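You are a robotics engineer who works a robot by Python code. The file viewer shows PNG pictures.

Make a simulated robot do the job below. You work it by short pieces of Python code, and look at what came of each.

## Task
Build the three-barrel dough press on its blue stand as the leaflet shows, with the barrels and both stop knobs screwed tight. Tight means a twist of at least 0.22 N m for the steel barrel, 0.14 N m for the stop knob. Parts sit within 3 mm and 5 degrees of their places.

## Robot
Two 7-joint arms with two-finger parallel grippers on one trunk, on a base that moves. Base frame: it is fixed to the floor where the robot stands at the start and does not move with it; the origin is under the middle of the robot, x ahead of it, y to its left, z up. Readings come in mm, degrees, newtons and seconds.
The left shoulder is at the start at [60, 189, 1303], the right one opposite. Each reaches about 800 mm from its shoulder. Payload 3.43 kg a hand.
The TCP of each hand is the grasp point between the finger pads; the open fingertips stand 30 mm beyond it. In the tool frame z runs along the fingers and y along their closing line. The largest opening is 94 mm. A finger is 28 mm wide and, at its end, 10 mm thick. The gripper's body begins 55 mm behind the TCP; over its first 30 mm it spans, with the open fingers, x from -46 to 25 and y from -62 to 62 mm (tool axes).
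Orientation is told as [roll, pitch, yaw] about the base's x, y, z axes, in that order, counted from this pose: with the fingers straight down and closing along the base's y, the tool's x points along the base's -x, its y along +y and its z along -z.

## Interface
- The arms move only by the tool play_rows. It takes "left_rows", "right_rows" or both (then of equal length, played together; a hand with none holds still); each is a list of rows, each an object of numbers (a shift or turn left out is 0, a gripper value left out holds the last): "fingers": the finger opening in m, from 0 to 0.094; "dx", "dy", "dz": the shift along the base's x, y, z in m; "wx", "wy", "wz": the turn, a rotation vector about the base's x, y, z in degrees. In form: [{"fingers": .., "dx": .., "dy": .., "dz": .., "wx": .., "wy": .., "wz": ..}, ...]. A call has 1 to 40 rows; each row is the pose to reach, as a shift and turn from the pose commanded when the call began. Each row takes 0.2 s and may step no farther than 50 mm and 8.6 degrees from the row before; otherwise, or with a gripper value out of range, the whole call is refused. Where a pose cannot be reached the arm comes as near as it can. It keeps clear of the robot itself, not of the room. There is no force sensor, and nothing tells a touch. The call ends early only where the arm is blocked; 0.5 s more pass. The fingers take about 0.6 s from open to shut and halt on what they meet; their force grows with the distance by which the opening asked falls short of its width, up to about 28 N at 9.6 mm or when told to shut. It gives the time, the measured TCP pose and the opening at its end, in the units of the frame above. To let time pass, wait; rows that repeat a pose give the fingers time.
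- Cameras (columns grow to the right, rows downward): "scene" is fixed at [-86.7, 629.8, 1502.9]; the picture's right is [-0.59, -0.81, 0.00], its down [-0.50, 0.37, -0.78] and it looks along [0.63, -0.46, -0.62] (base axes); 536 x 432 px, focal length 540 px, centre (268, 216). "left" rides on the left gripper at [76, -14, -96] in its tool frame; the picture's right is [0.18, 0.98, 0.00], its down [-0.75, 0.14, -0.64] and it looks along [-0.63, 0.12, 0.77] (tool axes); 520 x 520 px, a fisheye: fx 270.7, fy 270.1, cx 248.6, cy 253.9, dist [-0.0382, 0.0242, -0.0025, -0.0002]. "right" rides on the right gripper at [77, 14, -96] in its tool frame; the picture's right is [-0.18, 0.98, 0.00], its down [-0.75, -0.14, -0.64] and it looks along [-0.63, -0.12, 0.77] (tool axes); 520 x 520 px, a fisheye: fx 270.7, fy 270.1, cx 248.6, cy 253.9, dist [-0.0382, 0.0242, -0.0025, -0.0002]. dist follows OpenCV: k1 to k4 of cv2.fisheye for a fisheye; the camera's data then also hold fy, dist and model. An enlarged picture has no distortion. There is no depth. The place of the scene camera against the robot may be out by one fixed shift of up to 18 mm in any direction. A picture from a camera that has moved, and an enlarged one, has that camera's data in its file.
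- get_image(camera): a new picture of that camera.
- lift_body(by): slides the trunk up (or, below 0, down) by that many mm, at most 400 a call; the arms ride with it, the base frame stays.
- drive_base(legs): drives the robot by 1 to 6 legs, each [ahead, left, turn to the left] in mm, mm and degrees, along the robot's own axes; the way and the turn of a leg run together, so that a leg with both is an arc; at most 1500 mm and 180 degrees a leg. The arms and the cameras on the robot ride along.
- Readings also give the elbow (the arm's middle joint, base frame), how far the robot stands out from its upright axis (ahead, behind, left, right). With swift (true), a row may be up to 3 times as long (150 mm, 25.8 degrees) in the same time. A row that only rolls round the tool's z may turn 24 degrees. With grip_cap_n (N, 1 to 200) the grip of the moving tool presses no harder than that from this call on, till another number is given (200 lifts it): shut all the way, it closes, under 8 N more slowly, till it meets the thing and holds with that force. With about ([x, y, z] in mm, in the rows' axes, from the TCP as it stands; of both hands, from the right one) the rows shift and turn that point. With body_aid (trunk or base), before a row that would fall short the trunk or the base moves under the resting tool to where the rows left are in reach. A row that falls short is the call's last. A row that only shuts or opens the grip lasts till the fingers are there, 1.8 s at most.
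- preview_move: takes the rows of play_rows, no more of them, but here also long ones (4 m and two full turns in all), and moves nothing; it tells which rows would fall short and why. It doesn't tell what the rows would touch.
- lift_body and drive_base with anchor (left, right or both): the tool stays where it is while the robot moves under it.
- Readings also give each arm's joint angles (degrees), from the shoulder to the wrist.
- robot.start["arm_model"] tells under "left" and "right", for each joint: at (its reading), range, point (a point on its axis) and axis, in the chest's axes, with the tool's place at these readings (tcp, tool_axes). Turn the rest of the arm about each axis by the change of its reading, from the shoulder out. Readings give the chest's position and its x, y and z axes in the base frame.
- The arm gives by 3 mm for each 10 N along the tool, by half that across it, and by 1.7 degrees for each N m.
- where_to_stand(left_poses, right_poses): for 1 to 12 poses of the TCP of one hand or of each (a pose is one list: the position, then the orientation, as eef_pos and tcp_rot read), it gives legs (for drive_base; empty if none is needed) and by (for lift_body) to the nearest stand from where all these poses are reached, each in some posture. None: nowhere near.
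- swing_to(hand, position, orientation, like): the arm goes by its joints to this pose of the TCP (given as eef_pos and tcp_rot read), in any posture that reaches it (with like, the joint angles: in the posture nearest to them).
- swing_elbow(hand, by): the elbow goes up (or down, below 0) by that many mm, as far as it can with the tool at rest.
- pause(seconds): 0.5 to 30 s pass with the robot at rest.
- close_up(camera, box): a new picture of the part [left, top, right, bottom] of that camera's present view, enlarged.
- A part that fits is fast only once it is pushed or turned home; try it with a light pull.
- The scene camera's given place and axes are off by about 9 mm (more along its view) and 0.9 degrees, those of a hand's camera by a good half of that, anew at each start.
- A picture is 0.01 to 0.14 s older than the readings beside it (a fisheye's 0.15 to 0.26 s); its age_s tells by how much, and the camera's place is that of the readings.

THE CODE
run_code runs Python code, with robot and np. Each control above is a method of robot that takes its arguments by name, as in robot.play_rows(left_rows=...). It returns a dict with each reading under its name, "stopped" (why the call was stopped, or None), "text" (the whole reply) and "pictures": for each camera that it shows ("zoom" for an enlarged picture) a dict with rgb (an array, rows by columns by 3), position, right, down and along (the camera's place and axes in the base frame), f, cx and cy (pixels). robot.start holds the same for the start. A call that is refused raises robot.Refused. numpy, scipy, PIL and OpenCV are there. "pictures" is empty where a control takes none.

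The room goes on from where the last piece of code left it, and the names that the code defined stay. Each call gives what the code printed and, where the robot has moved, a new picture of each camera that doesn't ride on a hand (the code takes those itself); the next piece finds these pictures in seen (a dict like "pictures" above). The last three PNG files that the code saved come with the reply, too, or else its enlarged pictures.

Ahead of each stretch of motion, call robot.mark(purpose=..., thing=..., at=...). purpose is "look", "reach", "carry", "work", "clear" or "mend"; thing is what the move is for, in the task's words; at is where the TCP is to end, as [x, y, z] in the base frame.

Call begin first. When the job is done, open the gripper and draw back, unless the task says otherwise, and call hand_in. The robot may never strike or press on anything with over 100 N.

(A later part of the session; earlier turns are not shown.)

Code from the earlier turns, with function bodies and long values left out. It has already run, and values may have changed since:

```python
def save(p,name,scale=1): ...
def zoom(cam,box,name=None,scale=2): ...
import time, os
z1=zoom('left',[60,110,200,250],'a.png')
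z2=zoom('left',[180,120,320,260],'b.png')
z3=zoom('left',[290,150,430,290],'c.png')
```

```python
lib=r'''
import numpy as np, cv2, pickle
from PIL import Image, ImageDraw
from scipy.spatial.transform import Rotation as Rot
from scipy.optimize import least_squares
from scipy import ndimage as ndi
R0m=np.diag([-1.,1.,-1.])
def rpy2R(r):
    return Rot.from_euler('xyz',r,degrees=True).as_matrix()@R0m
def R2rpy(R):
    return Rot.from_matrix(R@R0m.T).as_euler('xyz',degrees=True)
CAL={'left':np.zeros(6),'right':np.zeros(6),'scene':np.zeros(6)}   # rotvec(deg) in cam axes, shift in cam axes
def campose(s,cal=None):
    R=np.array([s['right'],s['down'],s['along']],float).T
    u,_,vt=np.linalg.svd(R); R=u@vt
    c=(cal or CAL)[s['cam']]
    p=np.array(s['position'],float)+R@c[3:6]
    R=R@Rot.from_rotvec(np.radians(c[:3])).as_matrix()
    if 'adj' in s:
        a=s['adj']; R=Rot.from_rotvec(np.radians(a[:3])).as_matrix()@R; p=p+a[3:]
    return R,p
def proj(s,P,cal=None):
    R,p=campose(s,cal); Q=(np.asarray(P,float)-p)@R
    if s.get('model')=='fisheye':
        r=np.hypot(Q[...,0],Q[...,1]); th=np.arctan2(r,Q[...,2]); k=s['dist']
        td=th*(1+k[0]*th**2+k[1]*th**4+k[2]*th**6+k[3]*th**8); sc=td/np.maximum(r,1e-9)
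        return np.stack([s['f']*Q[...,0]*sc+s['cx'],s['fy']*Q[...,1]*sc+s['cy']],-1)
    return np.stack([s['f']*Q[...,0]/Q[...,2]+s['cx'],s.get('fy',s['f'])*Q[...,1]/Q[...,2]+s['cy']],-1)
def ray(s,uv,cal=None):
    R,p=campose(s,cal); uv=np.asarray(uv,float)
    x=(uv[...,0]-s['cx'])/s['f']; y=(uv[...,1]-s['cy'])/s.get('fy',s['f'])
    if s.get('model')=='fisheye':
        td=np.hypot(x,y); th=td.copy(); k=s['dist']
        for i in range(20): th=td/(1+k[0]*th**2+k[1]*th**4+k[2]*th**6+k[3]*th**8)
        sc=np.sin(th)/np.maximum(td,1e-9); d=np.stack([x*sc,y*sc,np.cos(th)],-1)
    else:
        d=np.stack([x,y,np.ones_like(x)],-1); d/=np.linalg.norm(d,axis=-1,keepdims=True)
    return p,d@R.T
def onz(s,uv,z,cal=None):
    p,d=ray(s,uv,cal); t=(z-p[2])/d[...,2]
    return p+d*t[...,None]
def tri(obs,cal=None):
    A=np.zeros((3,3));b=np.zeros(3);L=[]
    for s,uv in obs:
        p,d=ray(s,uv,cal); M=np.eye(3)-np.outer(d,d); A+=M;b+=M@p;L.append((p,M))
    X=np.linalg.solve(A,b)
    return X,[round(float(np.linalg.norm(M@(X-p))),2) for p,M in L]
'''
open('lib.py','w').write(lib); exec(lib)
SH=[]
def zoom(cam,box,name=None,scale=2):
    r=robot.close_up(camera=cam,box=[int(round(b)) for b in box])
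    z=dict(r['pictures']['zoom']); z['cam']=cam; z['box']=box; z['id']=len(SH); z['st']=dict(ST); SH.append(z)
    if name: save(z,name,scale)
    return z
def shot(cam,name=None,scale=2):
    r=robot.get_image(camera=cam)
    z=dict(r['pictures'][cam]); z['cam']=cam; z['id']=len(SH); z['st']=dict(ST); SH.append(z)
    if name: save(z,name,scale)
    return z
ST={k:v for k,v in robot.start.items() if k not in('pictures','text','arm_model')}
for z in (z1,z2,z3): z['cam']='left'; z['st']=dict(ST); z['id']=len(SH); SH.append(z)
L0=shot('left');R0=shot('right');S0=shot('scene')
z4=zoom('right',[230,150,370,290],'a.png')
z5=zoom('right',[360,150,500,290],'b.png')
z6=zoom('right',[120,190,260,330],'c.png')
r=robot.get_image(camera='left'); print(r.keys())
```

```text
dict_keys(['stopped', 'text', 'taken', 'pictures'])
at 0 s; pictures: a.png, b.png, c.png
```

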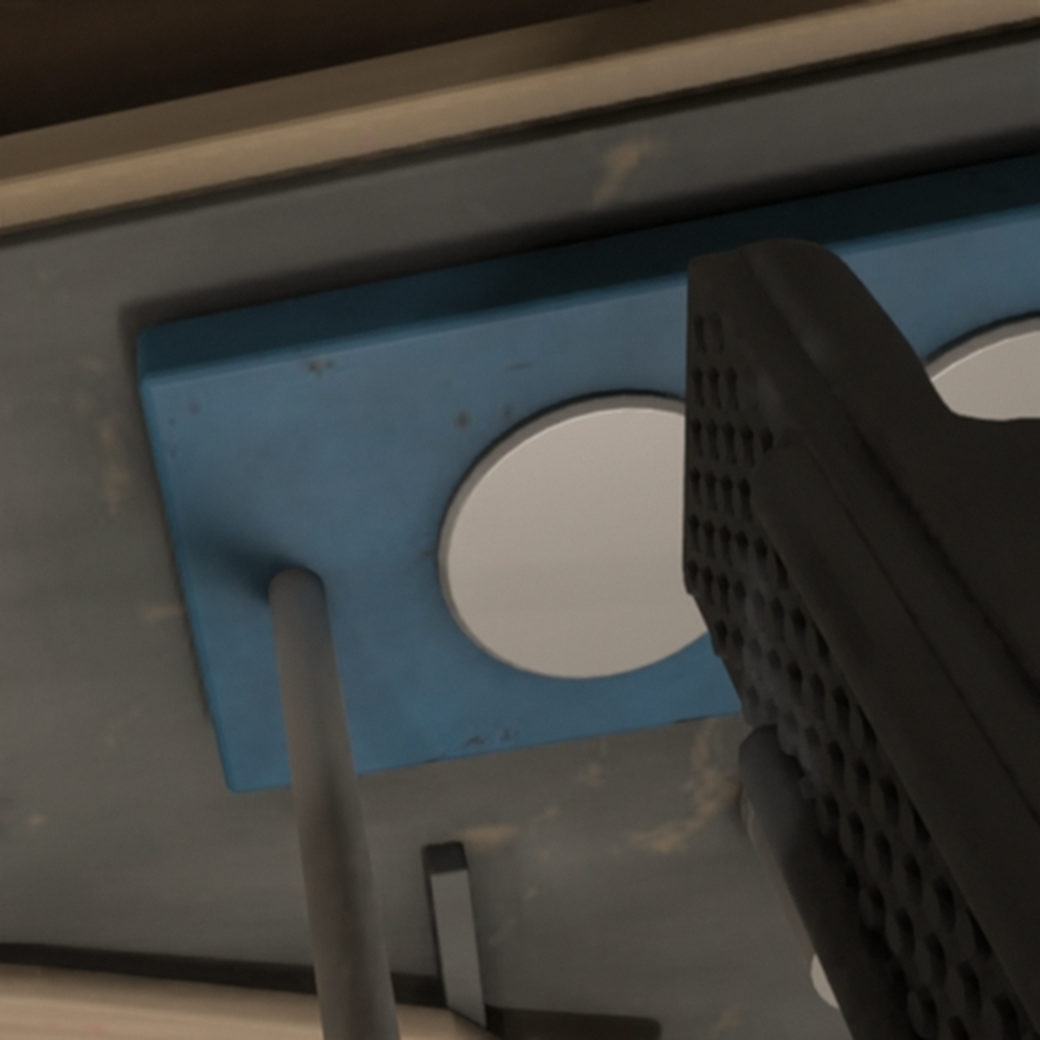

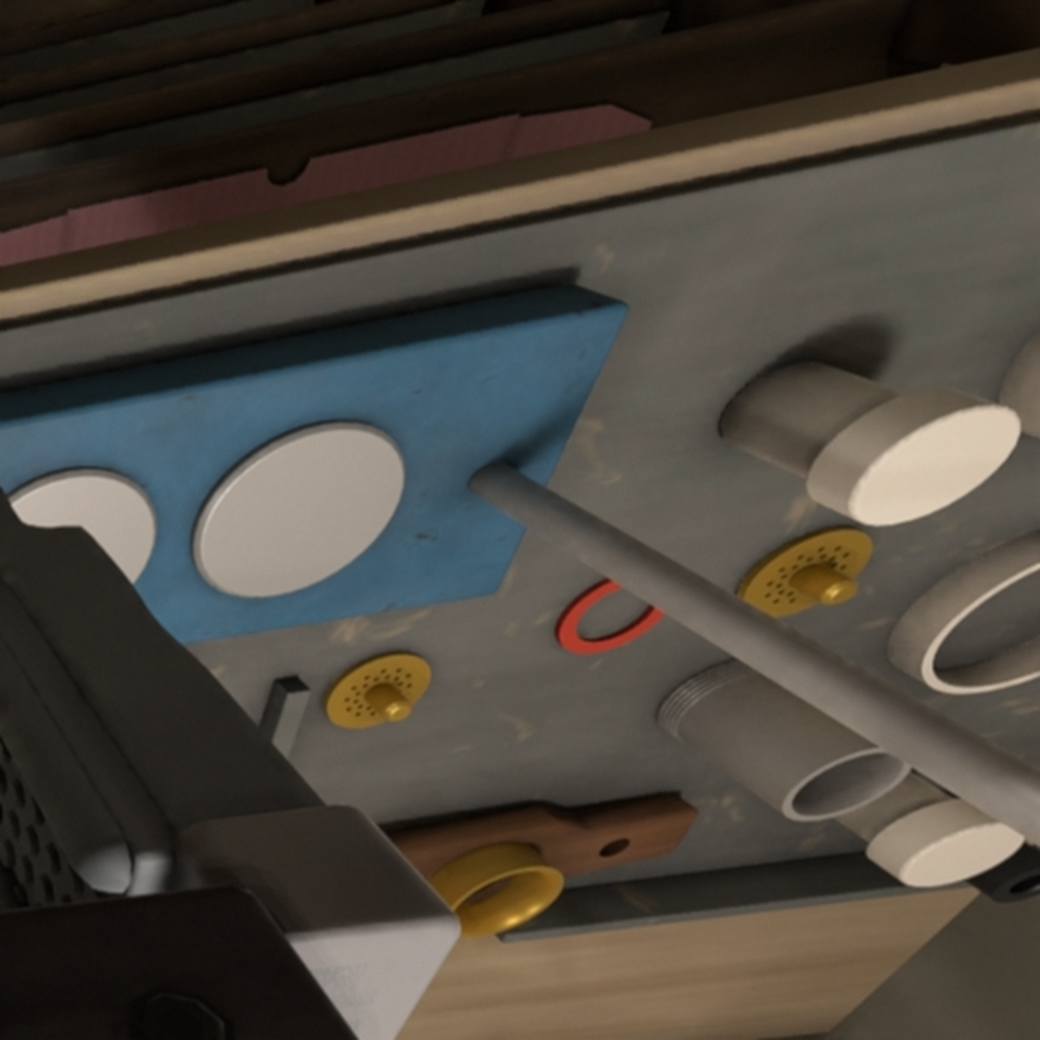

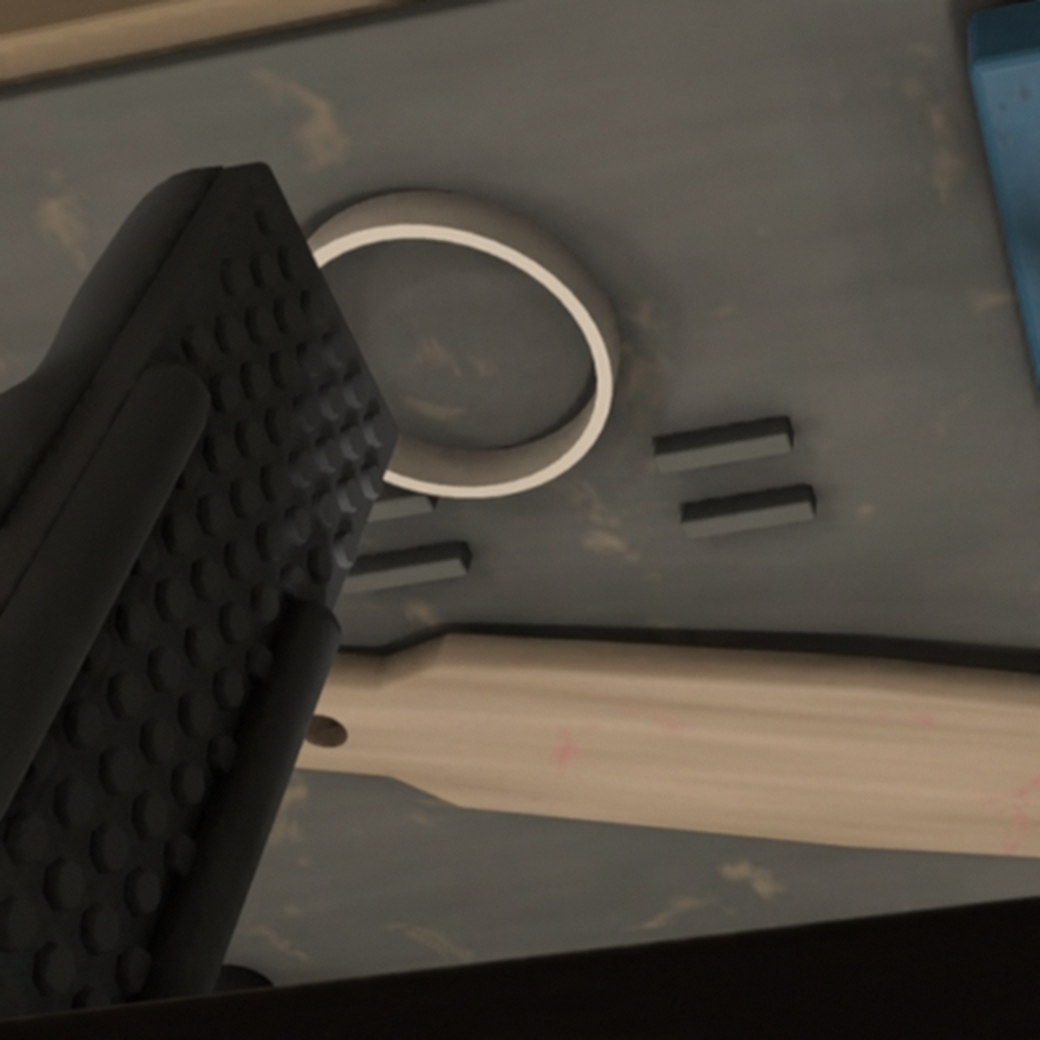

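```python
sA=zoom('scene',[20,215,200,365]); sB=zoom('scene',[150,165,330,315]); sC=zoom('scene',[320,90,500,240])
h=lambda u,v:((u+.5)/2-.5,(v+.5)/2-.5)
PT={
'padL':[(sB,h(904,506)),(z2,h(326,424)),(z5,h(302,511))],
'padR':[(z1,h(598,515)),(sC,h(296,742))],
'rodL':[(sB,h(750,52)),(z2,h(649,1012))],
'g1':[(sB,h(303,623)),(z2,h(878,794)),(z3,h(78,595))],
'g2':[(sB,h(765,394)),(z2,h(226,713))],
'd2':[(sB,h(487,437)),(z2,h(567,854)),(z5,h(396,711))],
'd3':[(sB,h(598,291)),(z2,h(292,935))],
'd1':[(sB,h(119,689)),(z5,h(840,590))],
'p1':[(sB,h(407,682)),(z3,h(245,447)),(z5,h(935,465))],
'cFL':[(sB,h(797,738)),(z2,h(746,240)),(z5,h(628,307))],
'cBL':[(sB,h(580,540)),(z2,h(650,665)),(z5,h(499,594))],
'cFR':[(sC,h(586,742)),(z1,h(245,269)),(z4,h(143,383))],
'cBR':[(sC,h(357,595)),(z1,h(360,638)),(z4,h(232,792))],
'r1':[(sA,h(812,694)),(z3,h(574,423))],
'holeL':[(sA,h(699,131)),(z3,h(99,919)),(z5,h(614,847))],
'b1':[(sA,h(749,180)),(z5,h(847,785))],
'p2':[(sA,h(402,190)),(z5,h(962,855))],
'thR':[(sC,h(617,373)),(z6,h(326,731))],
'r3':[(sC,h(705,561)),(z6,h(447,360))],
}
for k,o in PT.items():
    X,e=tri(o); hs=[x for x in o if x[0]['cam']!='scene']
    print(k,X.round(1),e, (tri(hs)[0].round(1),tri(hs)[1]) if len({x[0]['cam'] for x in hs})>1 else '')
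```

```text
padL [471.6 142.2 830.6] [2.59, 2.6, 2.45] (array([469.1, 139.9, 837.7]), [0.01, 0.01])
padR [483.3 -35.7 816. ] [0.02, 0.02] 
rodL [ 473.   206.  1028.1] [0.74, 0.74] 
g1 [566.7 312.  797.4] [0.22, 0.35, 0.15] 
g2 [577.  119.7 791.8] [1.6, 1.6] 
d2 [593.5 223.9 815.5] [2.59, 0.82, 3.17] (array([591.8, 222.2, 819.6]), [1.6, 1.6])
d3 [639.1 147.5 811.3] [1.31, 1.31] 
d1 [559.5 380.  816.2] [1.57, 1.57] 
p1 [475.5 324.6 855.2] [1.33, 2.09, 2.28] (array([472.6, 319.7, 861.2]), [0.82, 0.82])
cFL [415.3 228.8 825.4] [2.4, 2.16, 3.02] (array([413.7, 225.2, 832.6]), [0.79, 0.79])
cBL [524.6 232.3 825.8] [3.0, 2.31, 4.52] (array([521.3, 228.5, 833.3]), [2.41, 2.41])
cFR [ 427.8 -121.3  816.5] [3.96, 3.21, 2.82] (array([ 426.2, -118.8,  825.3]), [0.51, 0.51])
cBR [ 538.9 -118.2  818.2] [5.66, 1.87, 4.44] (array([ 537.4, -116.5,  825.2]), [1.03, 1.03])
r1 [469.2 443.7 809.6] [1.67, 1.67] 
holeL [710.  365.2 813.9] [2.6, 1.73, 4.31] (array([707.7, 362.6, 817.7]), [2.88, 2.88])
b1 [626.3 380.8 860.5] [2.85, 2.85] 
p2 [692.  468.2 854.9] [2.89, 2.89] 
thR [ 610.  -348.7  796.2] [6.92, 6.92] 
r3 [ 492.1 -266.3  795.2] [3.13, 3.13]
at 0 s; pictures: 024_zoom.png, 025_zoom.png, 026_zoom.png
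```

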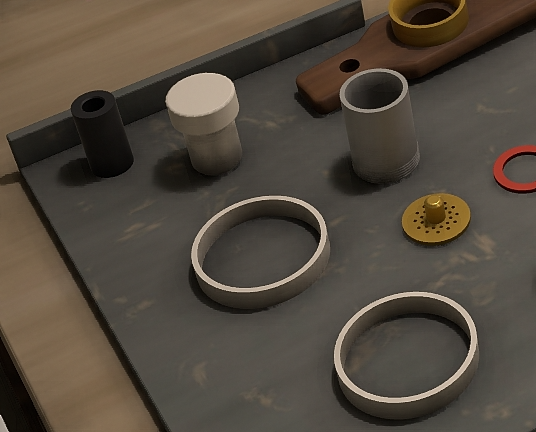

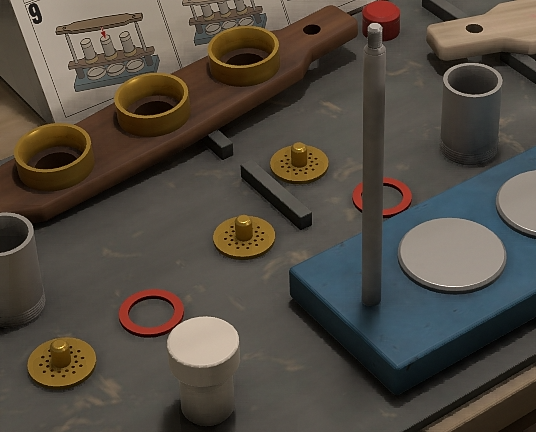

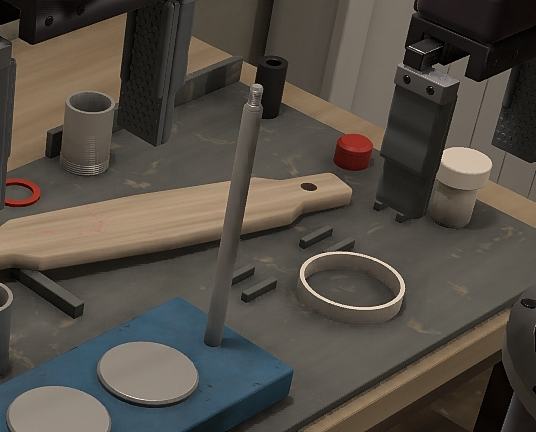

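```python
def toolpose(st,hand):
    return rpy2R(st[hand+'_tcp_rot']),np.array(st[hand+'_eef_pos'],float)
def t2b(st,hand,P):
    R,p=toolpose(st,hand); return np.asarray(P,float)@R.T+p
def b2t(st,hand,P):
    R,p=toolpose(st,hand); return (np.asarray(P,float)-p)@R
def draw(s,pts=(),lines=(),name='a.png',scale=2,ret=False,cal=None):
    im=Image.fromarray(s['rgb']).resize((int(s['rgb'].shape[1]*scale),int(s['rgb'].shape[0]*scale)),Image.LANCZOS); d=ImageDraw.Draw(im)
    for P in pts:
        u,v=(proj(s,P,cal)+.5)*scale-.5; d.line([u-5,v,u+5,v],fill=(0,255,0)); d.line([u,v-5,u,v+5],fill=(0,255,0))
    for L in lines:
        uv=(proj(s,L,cal)+.5)*scale-.5
        for a in uv: d.point(tuple(a),fill=(0,255,255)); d.point((a[0]+1,a[1]),fill=(0,255,255))
    if ret: return im
    im.save(name)
tips=[[sx*14,sy*47,30] for sx in(1,-1) for sy in (1,-1)]
def around(cam,P,half,name=None,base=None,scale=2):
    b=base or shot(cam)
    u,v=proj(b,P); H,W=b['rgb'].shape[:2]; hx=half; hy=half*H/W
    u=np.clip(u,hx,W-hx); v=np.clip(v,hy,H-hy)
    return zoom(cam,[u-hx,v-hy,u+hx,v+hy],name,scale)
FT={}
ims=[]
for hand,b in(('left',L0),('right',R0)):
    for sy in(1,-1):
        z=around(hand,t2b(ST,hand,[0,sy*47,30]),44,base=b); FT[hand,sy]=z
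        ims.append(draw(z,t2b(ST,hand,tips),ret=True,scale=1.5))
def grid(ims,name,nc=2):
    w=max(i.width for i in ims);hh=max(i.height for i in ims); nr=(len(ims)+nc-1)//nc
    G=Image.new('RGB',(w*nc,hh*nr))
    for i,im in enumerate(ims): G.paste(im,((i%nc)*w,(i//nc)*hh))
    G.save(name)
def bright(im,g=0.6): return Image.fromarray((255*(np.array(im)/255.)**g).astype(np.uint8))
grid([bright(i) for i in ims[:2]],'a.png');grid([bright(i) for i in ims[2:]],'b.png')
sF=zoom('scene',[290,95,390,175]); sG=zoom('scene',[430,100,530,180])
grid([bright(draw(sF,t2b(ST,'left',tips),ret=True,scale=1.5)),bright(draw(sG,t2b(ST,'right',tips),ret=True,scale=1.5))],'c.png')
```

```text
at 0 s; pictures: a.png, b.png, c.png
```

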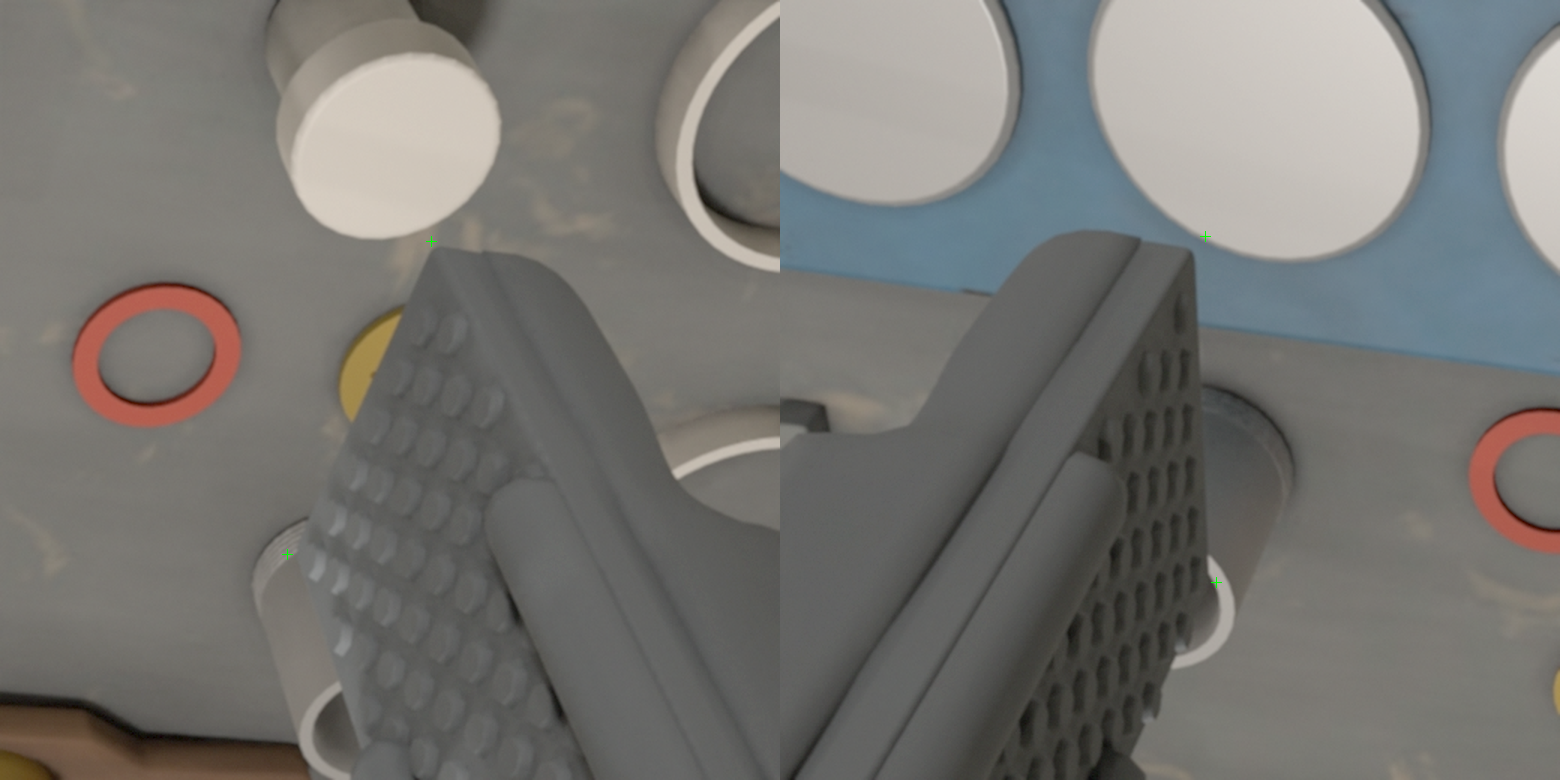

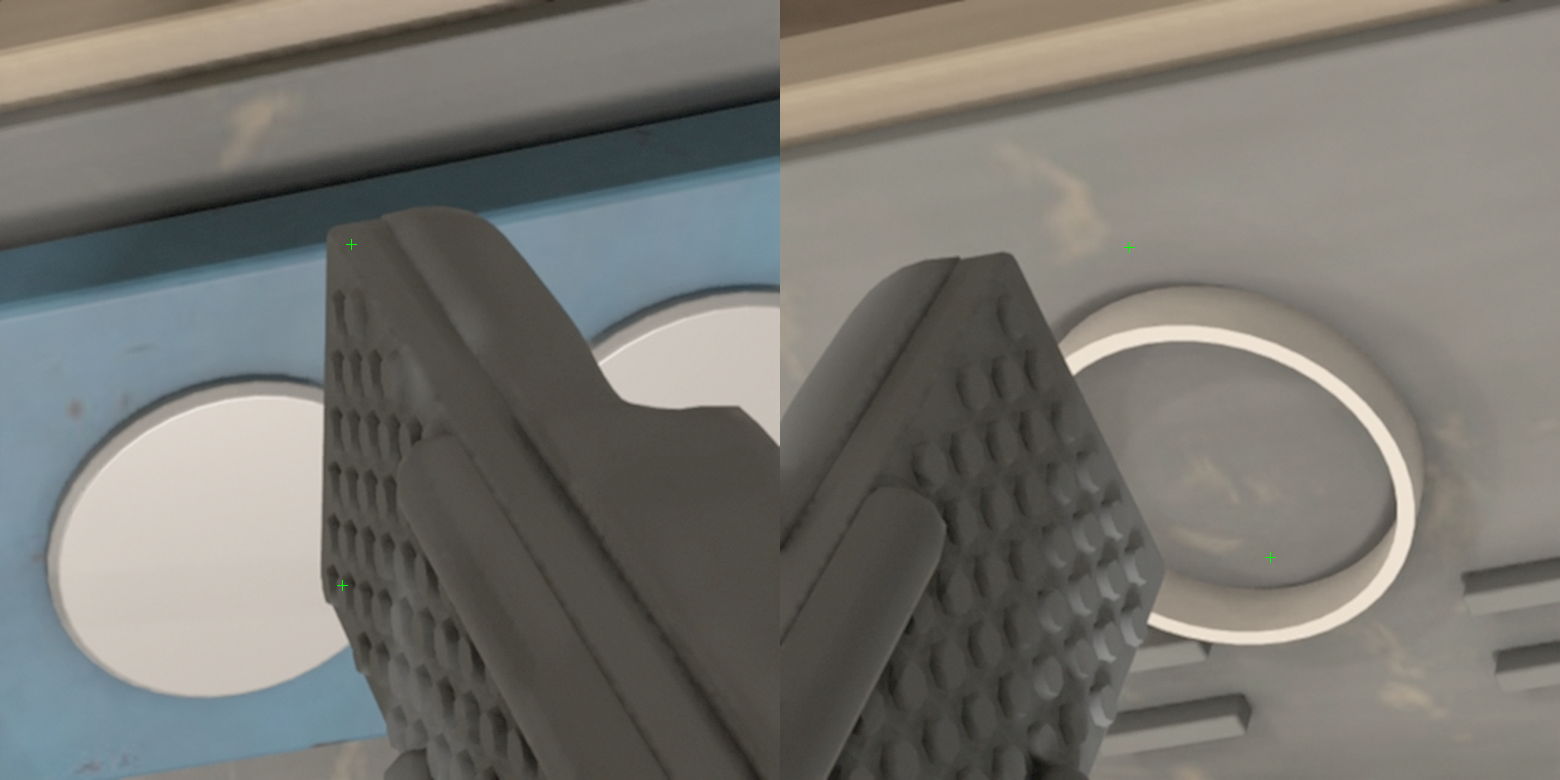

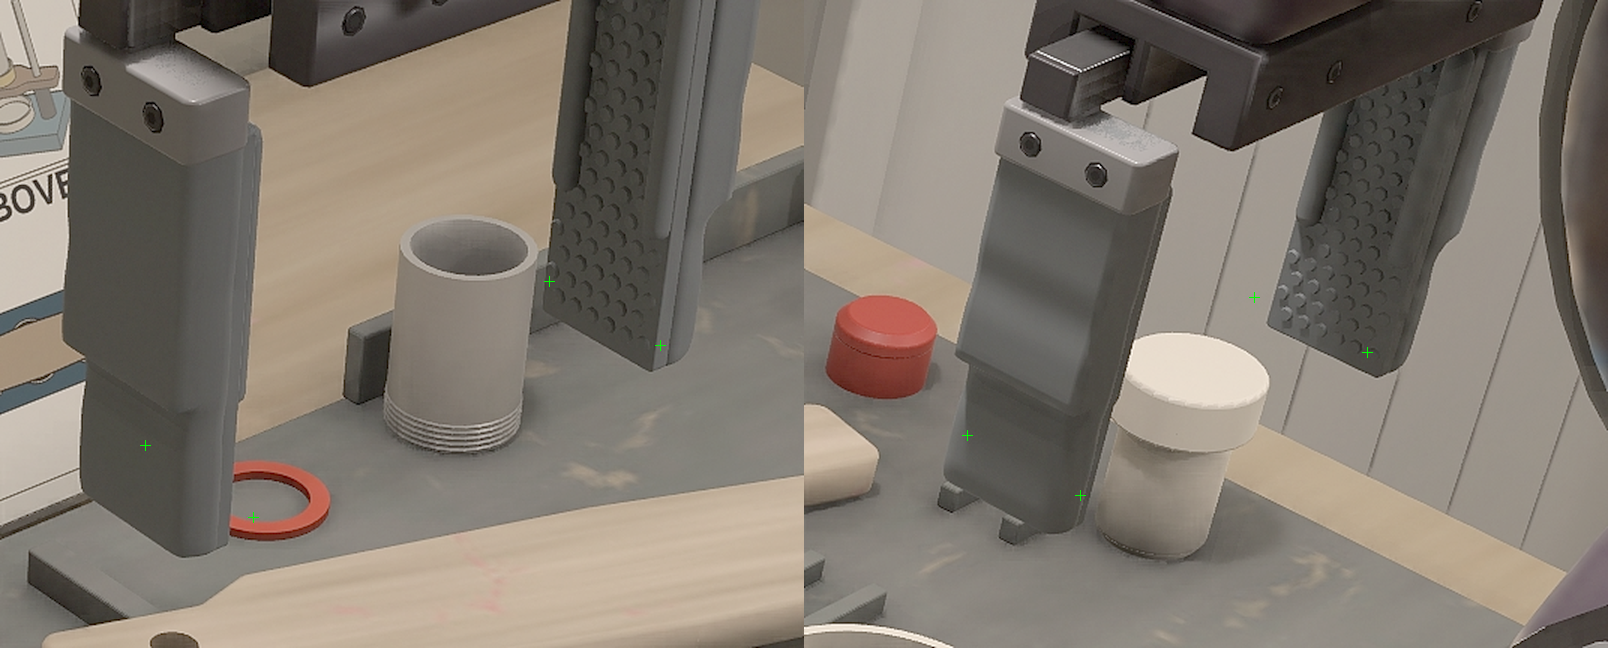

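```python
g=lambda u,v:((u+.5)/1.5-.5,(v+.5)/1.5-.5)
FOBS=[(FT['left',1],'left',1,1,g(437,247)),(FT['left',1],'left',-1,1,g(299,553)),
(FT['left',-1],'left',1,-1,g(414,249)),(FT['left',-1],'left',-1,-1,g(429,577)),
(FT['right',1],'right',1,1,g(328,229)),(FT['right',1],'right',-1,1,g(321,582)),
(FT['right',-1],'right',1,-1,g(232,253)),(FT['right',-1],'right',-1,-1,g(385,568)),
(sF,'left',1,-1,g(655,370)),(sF,'left',-1,-1,g(545,310)),(sG,'right',1,-1,g(575,376)),(sG,'right',-1,-1,g(463,325))]
keys=[k for k in PT if k not in('r3',)]
X0=np.array([tri(PT[k])[0] for k in keys])
def unpack(x):
    return {'left':x[0:6],'right':x[6:12],'scene':x[12:18]},x[18:21],x[21:].reshape(-1,3)
def res(x):
    cal,fg,X=unpack(x); r=[]
    for k,P in zip(keys,X):
        for s,uv in PT[k]: r+=list((proj(s,P,cal)-uv)/0.8)
    for s,hand,sx,sy,uv in FOBS:
        r+=list((proj(s,t2b(s['st'],hand,[sx*fg[0],sy*fg[1],fg[2]]),cal)-uv)/(3 if s['cam']!='scene' else 2))
    for c,sr,sp in(('left',.4,3),('right',.4,3),('scene',.7,12)): r+=list(cal[c][:3]/sr)+list(cal[c][3:]/sp)
    r+=list((fg-[14,47.5,30])/[.5,1,.5])
    D=dict(zip(keys,X))
    for a,b in(('cFL','cFR'),('cFL','cBL'),('cFL','cBR'),('padL','padR'),('g1','g2'),('d1','d2'),('d2','d3'),('p1','p2')): r.append((D[a][2]-D[b][2])/.3)
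    return np.array(r)
sol=least_squares(res,np.r_[np.zeros(18),14,47.5,30,X0.ravel()],loss='soft_l1')
cal,fg,X=unpack(sol.x); np.set_printoptions(suppress=True,precision=2,linewidth=160)
print(cal,fg); 
for k,P in zip(keys,X): print(k,P,[ (proj(s,P,cal)-uv).round(1) for s,uv in PT[k]])
for s,hand,sx,sy,uv in FOBS: print((proj(s,t2b(s['st'],hand,[sx*fg[0],sy*fg[1],fg[2]]),cal)-uv))
cov=np.linalg.inv(sol.jac.T@sol.jac); print(np.sqrt(np.diag(cov))[:27])
```

```text
{'left': array([-0.36, -0.03,  0.51, -0.11, -1.03, -0.15]), 'right': array([ 0.17,  0.61,  0.15,  3.07, -0.63,  7.86]), 'scene': array([ 0.62, -0.29, -0.19,  7.39,  2.94,  9.78])} [13.61 47.63 29.9 ]
padL [469.22 141.51 840.04] [array([1., 0.]), array([ 1.1, -0.1]), array([-0.3,  1.3])]
padR [473.04 -23.51 840.04] [array([0.3, 0.7]), array([1.6, 0.2])]
rodL [ 469.47  204.58 1034.99] [array([0.2, 0.2]), array([0. , 0.2])]
g1 [562.8  308.6  809.91] [array([-0.5,  0. ]), array([-0.1, -0.6]), array([-0.3,  0.2])]
g2 [568.91 122.16 809.86] [array([ 0. , -0.9]), array([ 0.2, -0.3])]
d2 [589.12 221.95 824.91] [array([-0.1,  0.6]), array([-0.5, -0.1]), array([0.4, 0.7])]
d3 [632.38 147.99 824.94] [array([0.1, 0.8]), array([-0.1,  0.4])]
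d1 [555.63 374.48 824.88] [array([0.3, 0.4]), array([0.2, 1.1])]
p1 [473.91 320.64 862.72] [array([0.1, 0.6]), array([ 0.1, -0.2]), array([-0.1,  0.7])]
cFL [414.6  226.55 833.73] [array([-1.2, -0.3]), array([-0.5, -0. ]), array([-0. , -1.4])]
cBL [521.36 230.14 833.84] [array([0.1, 0.4]), array([0.1, 1. ]), array([-0.5, -2.6])]
cFR [ 422.75 -111.06  833.64] [array([-0.5, -1.7]), array([-0. , -0.7]), array([0.1, 0. ])]
cBR [ 530.28 -108.85  833.69] [array([-0.1, -1. ]), array([ 0. , -0.1]), array([ 0.1, -0.2])]
r1 [467.52 437.59 820.98] [array([0.2, 0.2]), array([0.1, 0.3])]
holeL [704.11 361.07 823.1 ] [array([-0.1, -0.2]), array([ 0.1, -0.3]), array([-0., -0.])]
b1 [621.27 375.81 867.69] [array([-0.1, -0.2]), array([-0. , -0.3])]
p2 [685.3  462.32 862.65] [array([-0. , -0.6]), array([ 0.2, -0.5])]
thR [ 590.54 -319.92  822.01] [array([0., 0.]), array([0., 0.])]
[ 0.57 -1.83]
[-0.06 -3.21]
[-0.58  0.33]
[-0.68  4.84]
[0.28 1.33]
[-0.11 -0.33]
[-0.89 -1.16]
[1.02 0.3 ]
[-1.01 -1.21]
[ 0.24 -2.95]
[-0.83  4.1 ]
[0.08 2.42]
[0.21 0.15 0.1  0.46 0.68 1.34 0.2  0.13 0.11 0.37 0.64 1.36 0.16 0.21 0.13 2.42 2.39 4.08 0.18 0.44 0.51 1.67 0.82 1.95 1.8  0.86 1.97]
at 0 s; pictures: none, as the robot has not moved
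```

```python
CAL.update({k:v.copy() for k,v in cal.items()})
def circ(c,r,n=90,a0=0,a1=360,R=None):
    a=np.radians(np.linspace(a0,a1,n,endpoint=False)); P=np.stack([r*np.cos(a),r*np.sin(a),0*a],-1)
    if R is not None: P=P@R.T
    return P+np.asarray(c,float)
# rough top centres from the scene pictures
R_={'ring1':(sA,(812,694),821),'ring2':(sA,(519,488),821),'ring3':(sC,(705,561),821),
'sp1':(sA,(187,208),862),'sp2':(sC,(546,124),862),
'pl1':(sB,(407,682),862.7),'pl2':(sA,(402,190),862.7),'pl3':(sC,(931,321),862.7),
'b1':(sA,(749,180),867.7),'b2':(sB,(945,160),867.7),'b3':(sC,(179,203),867.7),
'k1':(sB,(762,20),827),'k2':(sC,(708,285),827),'g3':(sC,(30,384),810),
's1':(sB,(107,294),840),'s2':(sB,(303,189),840),'s3':(sB,(487,94),840),'hR':(sB,(623,59),833),'thL':(sB,(949,57),830),'rodR':(sC,(513,174),1035)}
RP={k:onz(s,h(*uv),z) for k,(s,uv,z) in R_.items()}
for k,v in RP.items(): print(k,v)
ims=[]
for k in('sp1','pl2','b1'):
    z=around('scene',RP[k]-[0,0,25],30,base=S0); ims.append(bright(draw(z,ret=True,scale=1.5),.8)); globals()['Z_'+k]=z
z=around('scene',[555.6,374.5,812],22,base=S0); ims.append(bright(draw(z,ret=True,scale=1.5),.8)); Z_d1=z
grid(ims,'a.png')
ims=[]
for k in('s1','k2','rodR'):
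    z=around('scene',RP[k]-[0,0,8],22,base=S0); ims.append(bright(draw(z,ret=True,scale=1.5),.8)); globals()['Z_'+k]=z
z=around('scene',[469.5,204.6,1025],15,base=S0); ims.append(bright(draw(z,ret=True,scale=1.5),.8)); Z_rodL=z
grid(ims,'b.png')
print(Z_rodL['f'],Z_sp1['f'])
```

```text
ring1 [467.69 437.63 821.  ]
ring2 [587.45 472.89 821.  ]
ring3 [ 480.31 -244.51  821.  ]
sp1 [715.8  518.77 862.  ]
sp2 [ 710.14 -398.73  862.  ]
pl1 [474.35 320.42 862.7 ]
pl2 [684.65 462.54 862.7 ]
pl3 [ 503.59 -394.2   862.7 ]
b1 [621.05 375.86 867.7 ]
b2 [578.17  38.39 867.7 ]
b3 [ 743.23 -211.31  867.7 ]
k1 [736.92  -1.05 827.  ]
k2 [ 611.4 -399.3  827. ]
g3 [ 739.47 -131.49  810.  ]
s1 [713.73 295.65 840.  ]
s2 [727.76 210.5  840.  ]
s3 [740.15 124.53 840.  ]
hR [738.62  64.1  833.  ]
thL [670.21 -41.15 830.  ]
rodR [ 475.08  -86.31 1035.  ]
8636.5 4758.9
at 0 s; pictures: a.png, b.png
```

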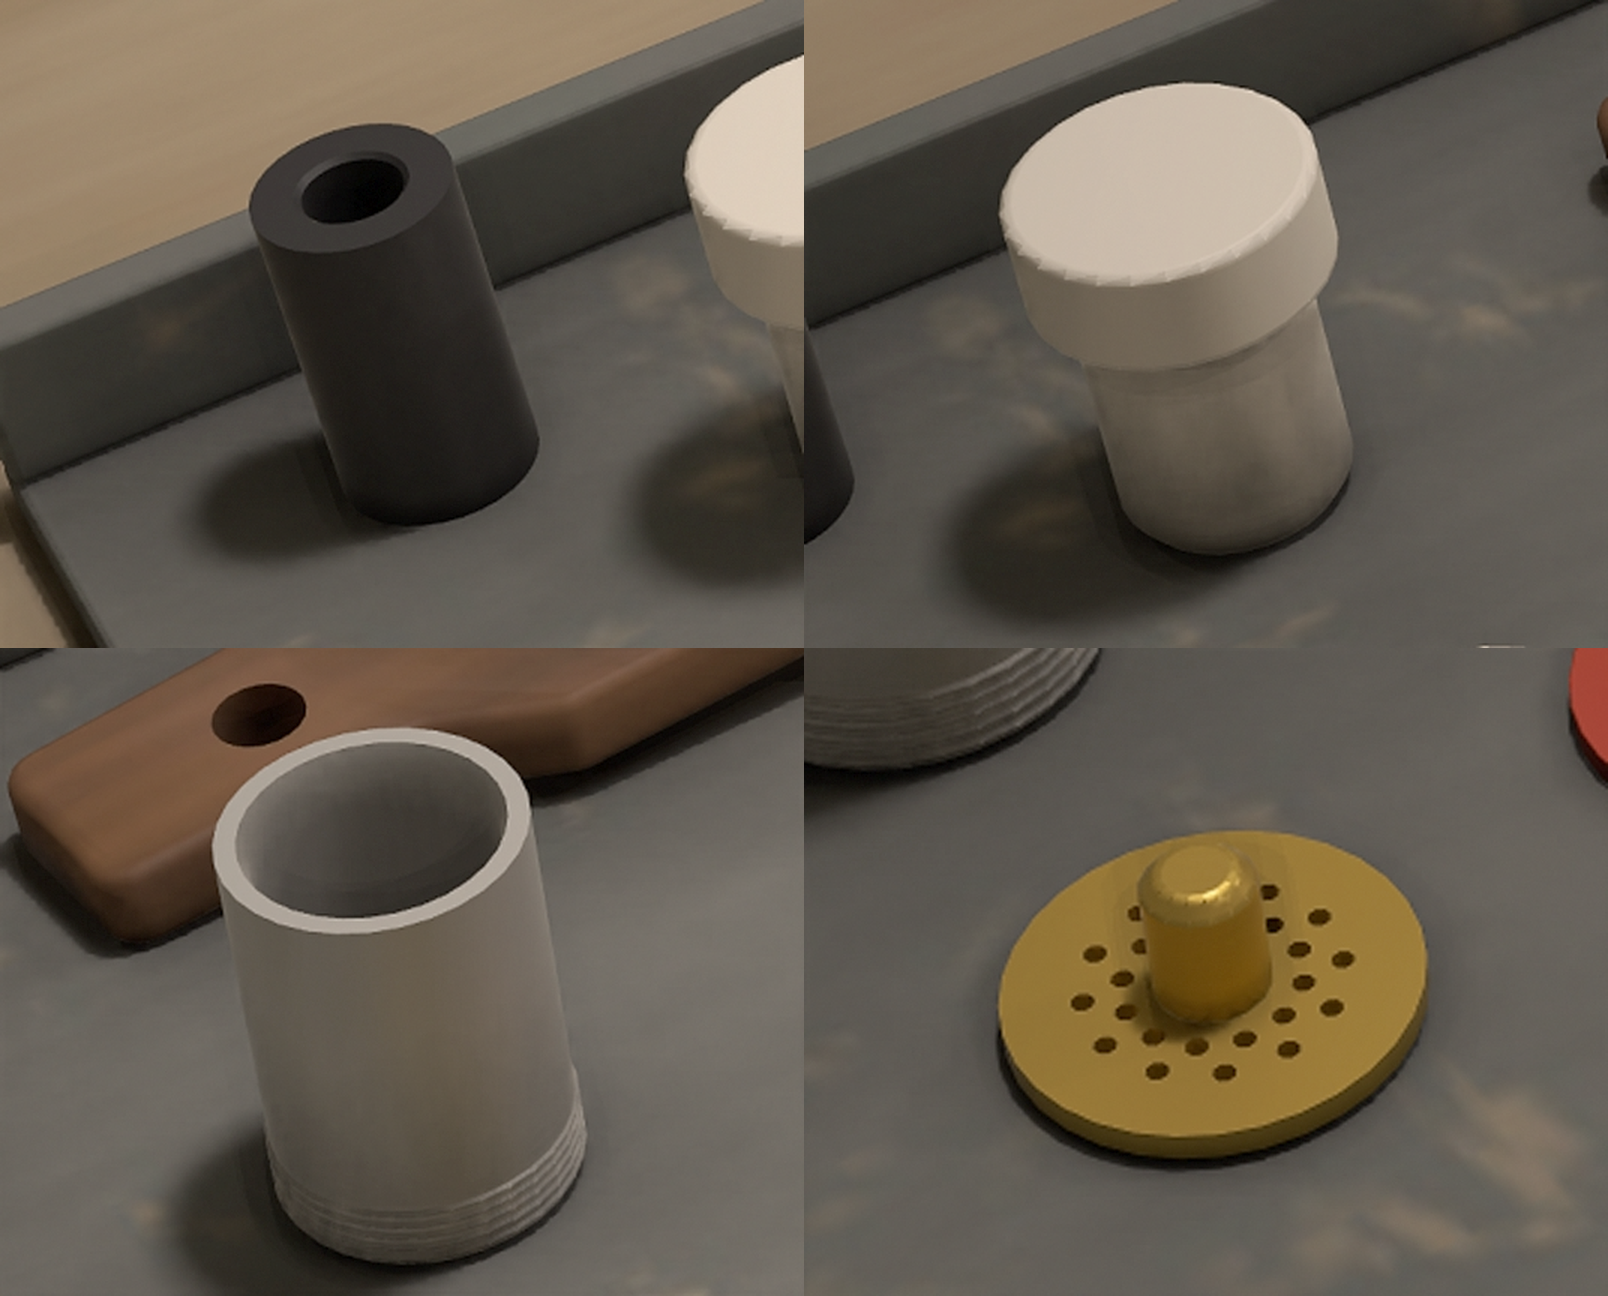

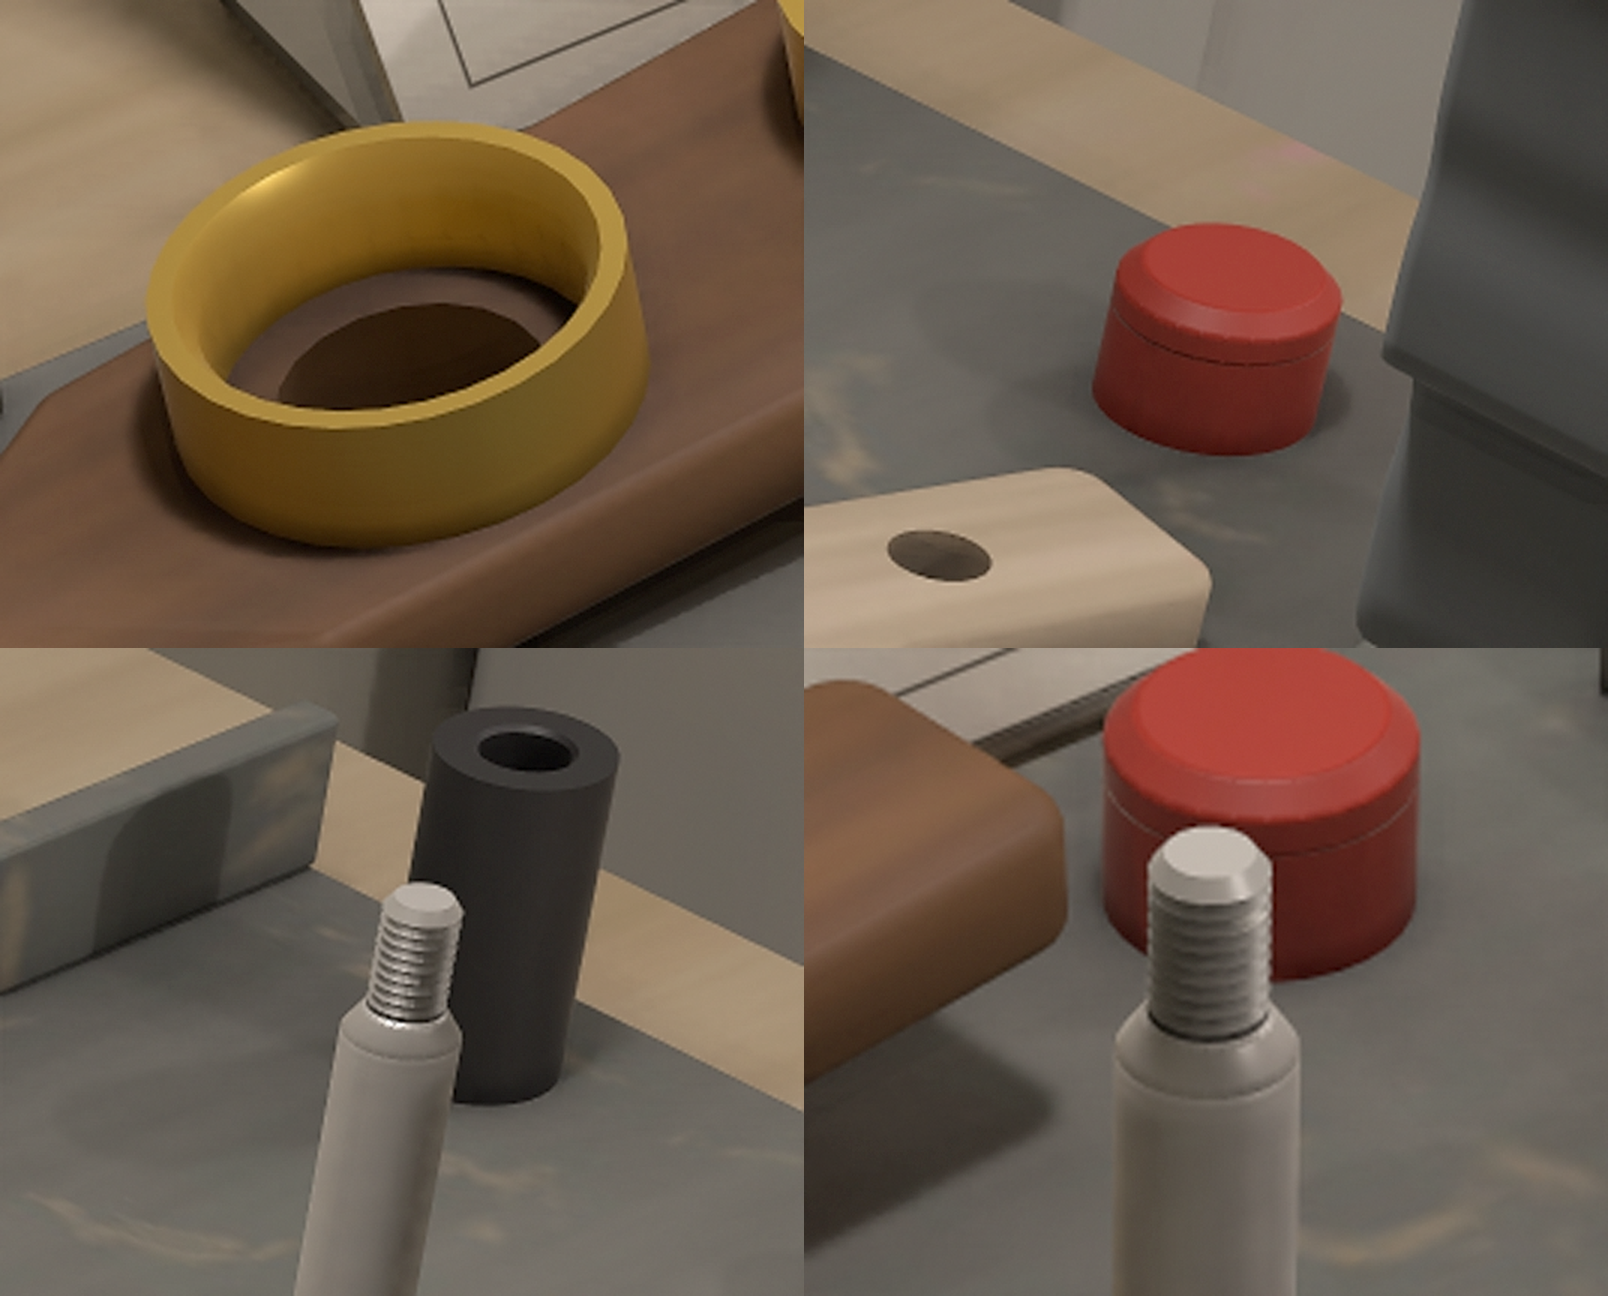

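```python
lib2=r'''
def simg(s,sig=1.0):
    key='_sm%.1f'%sig
    if key not in s: s[key]=ndi.gaussian_filter((s['rgb']/255.)**0.7*255,(sig,sig,0))
    return s[key]
def edges(s,P,w=6,thr=2.0,pol=0,sig=1.0,closed=False,cal=None):
    """P: 3D polyline; search along the image normal. pol>0: brighter on the left-normal side"""
    uv=proj(s,P,cal); t=np.gradient(uv,axis=0); t/=np.linalg.norm(t,axis=1,keepdims=True)+1e-9
    n=np.stack([t[:,1],-t[:,0]],1); k=np.arange(-w,w+.01,.25)
    G=uv[:,None]+n[:,None]*k[None,:,None]; I=simg(s,sig); H,W=I.shape[:2]
    V=np.stack([ndi.map_coordinates(I[...,c],[G[...,1],G[...,0]],order=3 if False else 1,mode='nearest') for c in range(3)],-1)
    D=ndi.gaussian_filter1d(V,2,axis=1,order=1,mode='nearest')*4
    M=np.linalg.norm(D,axis=2)
    if pol: M=M*((D.sum(2)*pol)>0)
    out=[]
    for i in range(len(uv)):
        if not(w<uv[i,0]<W-w-1 and w<uv[i,1]<H-w-1): continue
        j=M[i].argmax()
        if j<2 or j>len(k)-3 or M[i,j]<thr: continue
        a,b,c=M[i,j-1:j+2]; d=.5*(a-c)/(a-2*b+c-1e-9)
        out.append(uv[i]+n[i]*(k[j]+.25*d))
    return np.array(out).reshape(-1,2)
def cres(s,E,c,r,nz=None,cal=None):
    """signed pixel distance of edge points from the projected circle"""
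    p,d=ray(s,E,cal); c=np.asarray(c,float); nz=np.array([0,0,1.]) if nz is None else nz
    t=((c-p)@nz)/(d@nz); Q=p+d*t[:,None]-c; rr=np.linalg.norm(Q,axis=1); u=Q/rr[:,None]
    P=c+u*r; T=np.cross(nz,u); a=proj(s,P,cal); b=proj(s,P+T*.01,cal); tt=b-a; tt/=np.linalg.norm(tt,axis=1,keepdims=True)
    return (E-a)[:,0]*tt[:,1]-(E-a)[:,1]*tt[:,0]
def circ(c,r,n=90,a0=0,a1=360,R=None):
    a=np.radians(np.linspace(a0,a1,n,endpoint=False)); P=np.stack([r*np.cos(a),r*np.sin(a),0*a],-1)
    if R is not None: P=P@R.T
    return P+np.asarray(c,float)
def facing(s,c):
    p=campose(s)[1]; return np.degrees(np.arctan2(p[1]-c[1],p[0]-c[0]))
def fitrev(shots,xy,cs,ws=(8,4,2.5),verbose=True,name=None,thr=2.0,scale=1.5):
    """cs: list of dict(r,z,fr,fz,arc=(a0,a1) about the direction to the camera,pol)"""
    cs=[dict(c) for c in cs]; xy=np.array(xy[:2],float)
    for w in ws:
        O=[]
        for s in shots:
            f=facing(s,xy)
            for i,c in enumerate(cs):
                for a in c.get('arcs',[(-180,180)]):
                    E=edges(s,circ([*xy,c['z']],c['r'],max(8,int((a[1]-a[0])/3)),f+a[0],f+a[1]),min(w,c.get('w',99)),thr,c.get('pol',0))
                    if len(E): O.append((s,i,E))
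        free=[(i,k) for i,c in enumerate(cs) for k in 'rz' if c.get('f'+k)]
        def un(x):
            C=[dict(c) for c in cs]
            for (i,k),v in zip(free,x[2:]): C[i][k]=v
            return C
        def rs(x):
            C=un(x); return np.concatenate([cres(s,E,[x[0],x[1],C[i]['z']],C[i]['r']) for s,i,E in O])
        so=least_squares(rs,np.r_[xy,[cs[i][k] for i,k in free]],loss='cauchy',f_scale=.6 if w<5 else 1.5)
        xy=so.x[:2]; cs=un(so.x)
    if verbose: print('xy',xy.round(2),[(round(c['r'],2),round(c['z'],2)) for c in cs],'med',np.median(abs(so.fun)).round(2),'n',len(so.fun))
    ims=[]
    for s in shots:
        f=facing(s,xy)
        ims.append(bright(draw(s,lines=[circ([*xy,c['z']],c['r'],max(8,int((a[1]-a[0])/3)),f+a[0],f+a[1]) for c in cs for a in c.get('arcs',[(-180,180)])],ret=True,scale=scale),.8))
    return xy,cs,ims,O
'''
open('lib2.py','w').write(lib2); exec(lib2)
ZM=807.0
near=[(-75,75)]
allims=[]
def C(r,z,f='',arcs=None,**k):
    d=dict(r=r,z=z,fr='r' in f,fz='z' in f,**k)
    if arcs: d['arcs']=arcs
    return d
def ppt(s,uvs,z,sc=1.5): return onz(s,(np.array(uvs,float)+.5)/sc-.5,z)
def cfit(P):
    A=np.c_[2*P[:,:2],np.ones(len(P))]; x=np.linalg.lstsq(A,(P[:,:2]**2).sum(1),rcond=None)[0]; return x[:2],np.sqrt(x[2]+x[0]**2+x[1]**2)
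print('sp top',cfit(ppt(Z_sp1,[(250,208),(385,124),(455,170),(318,252)],862)),'in',cfit(ppt(Z_sp1,[(297,198),(370,151),(409,179),(335,224)],862)),'bot',cfit(ppt(Z_sp1,[(350,500),(410,523),(490,502),(539,442)],ZM)))
print('pl head',cfit(ppt(Z_pl2,[(215,330),(320,368),(440,343),(533,250)],848)),'bot',cfit(ppt(Z_pl2,[(325,520),(410,552),(490,530),(547,460)],ZM+1)))
print('b top',cfit(ppt(Z_b1,[(213,205),(400,80),(531,158),(345,285)],867.7)),'in',cfit(ppt(Z_b1,[(237,203),(400,93),(507,165),(350,270)],867.7)),'bot',cfit(ppt(Z_b1,[(285,560),(410,615),(520,585),(583,510)],ZM)))
print('die',cfit(ppt(Z_d1,[(196,350),(440,183),(622,310),(380,488)],810)),'stem',cfit(ppt(Z_d1,[(350,345),(405,373),(440,362),(467,322)],810)))
print('sock',cfit(ppt(Z_s1,[(146,300),(440,121),(627,245),(330,428)],843)),'in',cfit(ppt(Z_s1,[(172,300),(440,137),(600,245),(330,410)],843)),'floor',cfit(ppt(Z_s1,[(230,385),(330,290),(440,267),(578,305)],826)),'hole',cfit(ppt(Z_s1,[(280,395),(340,325),(440,303),(540,345)],826)),'bot',cfit(ppt(Z_s1,[(190,485),(350,547),(530,505),(648,370)],826)))
print('knob',cfit(ppt(Z_k2,[(290,395),(350,440),(430,455),(510,420)],ZM)),cfit(ppt(Z_k2,[(338,260),(410,223),(520,275),(440,311)],830)))
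```

```text
sp top (array([715.54, 518.98]), np.float64(12.88502070663752)) in (array([715.54, 518.95]), np.float64(7.195831901739649)) bot (array([722.25, 518.36]), np.float64(13.030495254889399))
pl head (array([687.26, 463.31]), np.float64(22.01717765767067)) bot (array([686.59, 462.85]), np.float64(15.448960600541142))
b top (array([620.83, 376.21]), np.float64(20.521459900134477)) in (array([620.97, 376.19]), np.float64(17.575611861836236)) bot (array([622.44, 375.8 ]), np.float64(20.799645367348038))
die (array([556.29, 374.54]), np.float64(20.516536352121857)) stem (array([556.69, 374.5 ]), np.float64(5.698019087051019))
sock (array([710.05, 297.76]), np.float64(26.61129021616902)) in (array([710.15, 297.79]), np.float64(23.71518548943421)) floor (array([710.62, 295.67]), np.float64(20.91361613068025)) hole (array([710.65, 296.28]), np.float64(14.684302288065714)) bot (array([710.75, 297.78]), np.float64(26.652432386167067))
knob (array([ 611.5 , -401.89]), np.float64(14.893617559354738)) (array([ 609.15, -398.29]), np.float64(12.00730596642249))
at 0 s; pictures: none, as the robot has not moved
```

```python
D={}
ims=[]
def F(k,s,xy,cs,**kw):
    print(k,end=' '); xy,cs,im,O=fitrev(s if isinstance(s,list) else [s],xy,cs,**kw); D[k]=(xy,cs); ims.extend(im); return xy,cs,O
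F('sp1',Z_sp1,[722,518.5],[C(13,857,'rz'),C(7.2,857,'r',w=4),C(13,ZM,'r',near)])
F('pl2',Z_pl2,[686.5,463],[C(22,849,'rz',near),C(22,861,'z',[(110,250)]),C(16,ZM+.5,'r',[(-60,60)])])
F('b1',Z_b1,[622,375.8],[C(20.5,866.5,'rz'),C(17.6,866.5,'r'),C(20.6,ZM,'',[(-60,60)])],ws=(4,3,2))
F('d1',Z_d1,[556.3,374.5],[C(20.5,810,'rz'),C(20.5,ZM,'',[(-60,60)])],ws=(5,3,2))
grid(ims,'a.png'); ims=[]
Z_r1=around('scene',RP['ring1']-[0,0,8],32,base=S0)
F('ring1',Z_r1,RP['ring1'],[C(37.5,821,'rz'),C(34.3,821,'r'),C(37.5,ZM,'',[(-60,60)])],ws=(8,4,2))
Z_g1=around('scene',[562.8,308.6,810],22,base=S0)
F('g1',Z_g1,[562.8,308.6],[C(20.3,810,'r',[(100,260)]),C(14.5,810,'r',[(-70,70)]),C(20.3,ZM,'',[(-60,60)])],ws=(8,4,2))
Z_pL=around('scene',[469.2,141.5,840],28,base=S0)
F('padL',Z_pL,[469.2,141.5],[C(32,840,'r')],ws=(8,4,2))
F('k2',Z_k2,[611.5,-401.8],[C(12,829,'rz'),C(15,ZM,'r',near)],ws=(8,4,2))
grid(ims,'b.png')
```

```text
sp1 xy [721.21 518.51] [(np.float64(13.0), np.float64(857.72)), (np.float64(6.51), 857), (np.float64(12.61), 807.0)] med 0.13 n 290
pl2 xy [683.49 463.42] [(np.float64(20.4), np.float64(849.08)), (22, np.float64(862.83)), (np.float64(14.25), 807.5)] med 0.53 n 132
b1 xy [622.33 375.85] [(np.float64(20.6), np.float64(866.5)), (np.float64(17.61), 866.5), (20.6, 807.0)] med 0.13 n 280
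d1 xy [556.31 374.61] [(np.float64(20.58), np.float64(810.08)), (20.5, 807.0)] med 0.17 n 160
ring1 xy [468.67 437.22] [(np.float64(37.17), np.float64(818.9)), (np.float64(35.43), 821), (37.5, 807.0)] med 0.24 n 237
g1 xy [562.51 308.53] [(np.float64(20.36), 810), (np.float64(14.45), 810), (20.3, 807.0)] med 0.17 n 137
padL xy [470.54 140.99] [(np.float64(32.62), 840)] med 0.22 n 120
k2 xy [ 611.37 -401.62] [(np.float64(12.14), np.float64(827.79)), (np.float64(15.01), 807.0)] med 0.19 n 168
at 0 s; pictures: a.png, b.png
```

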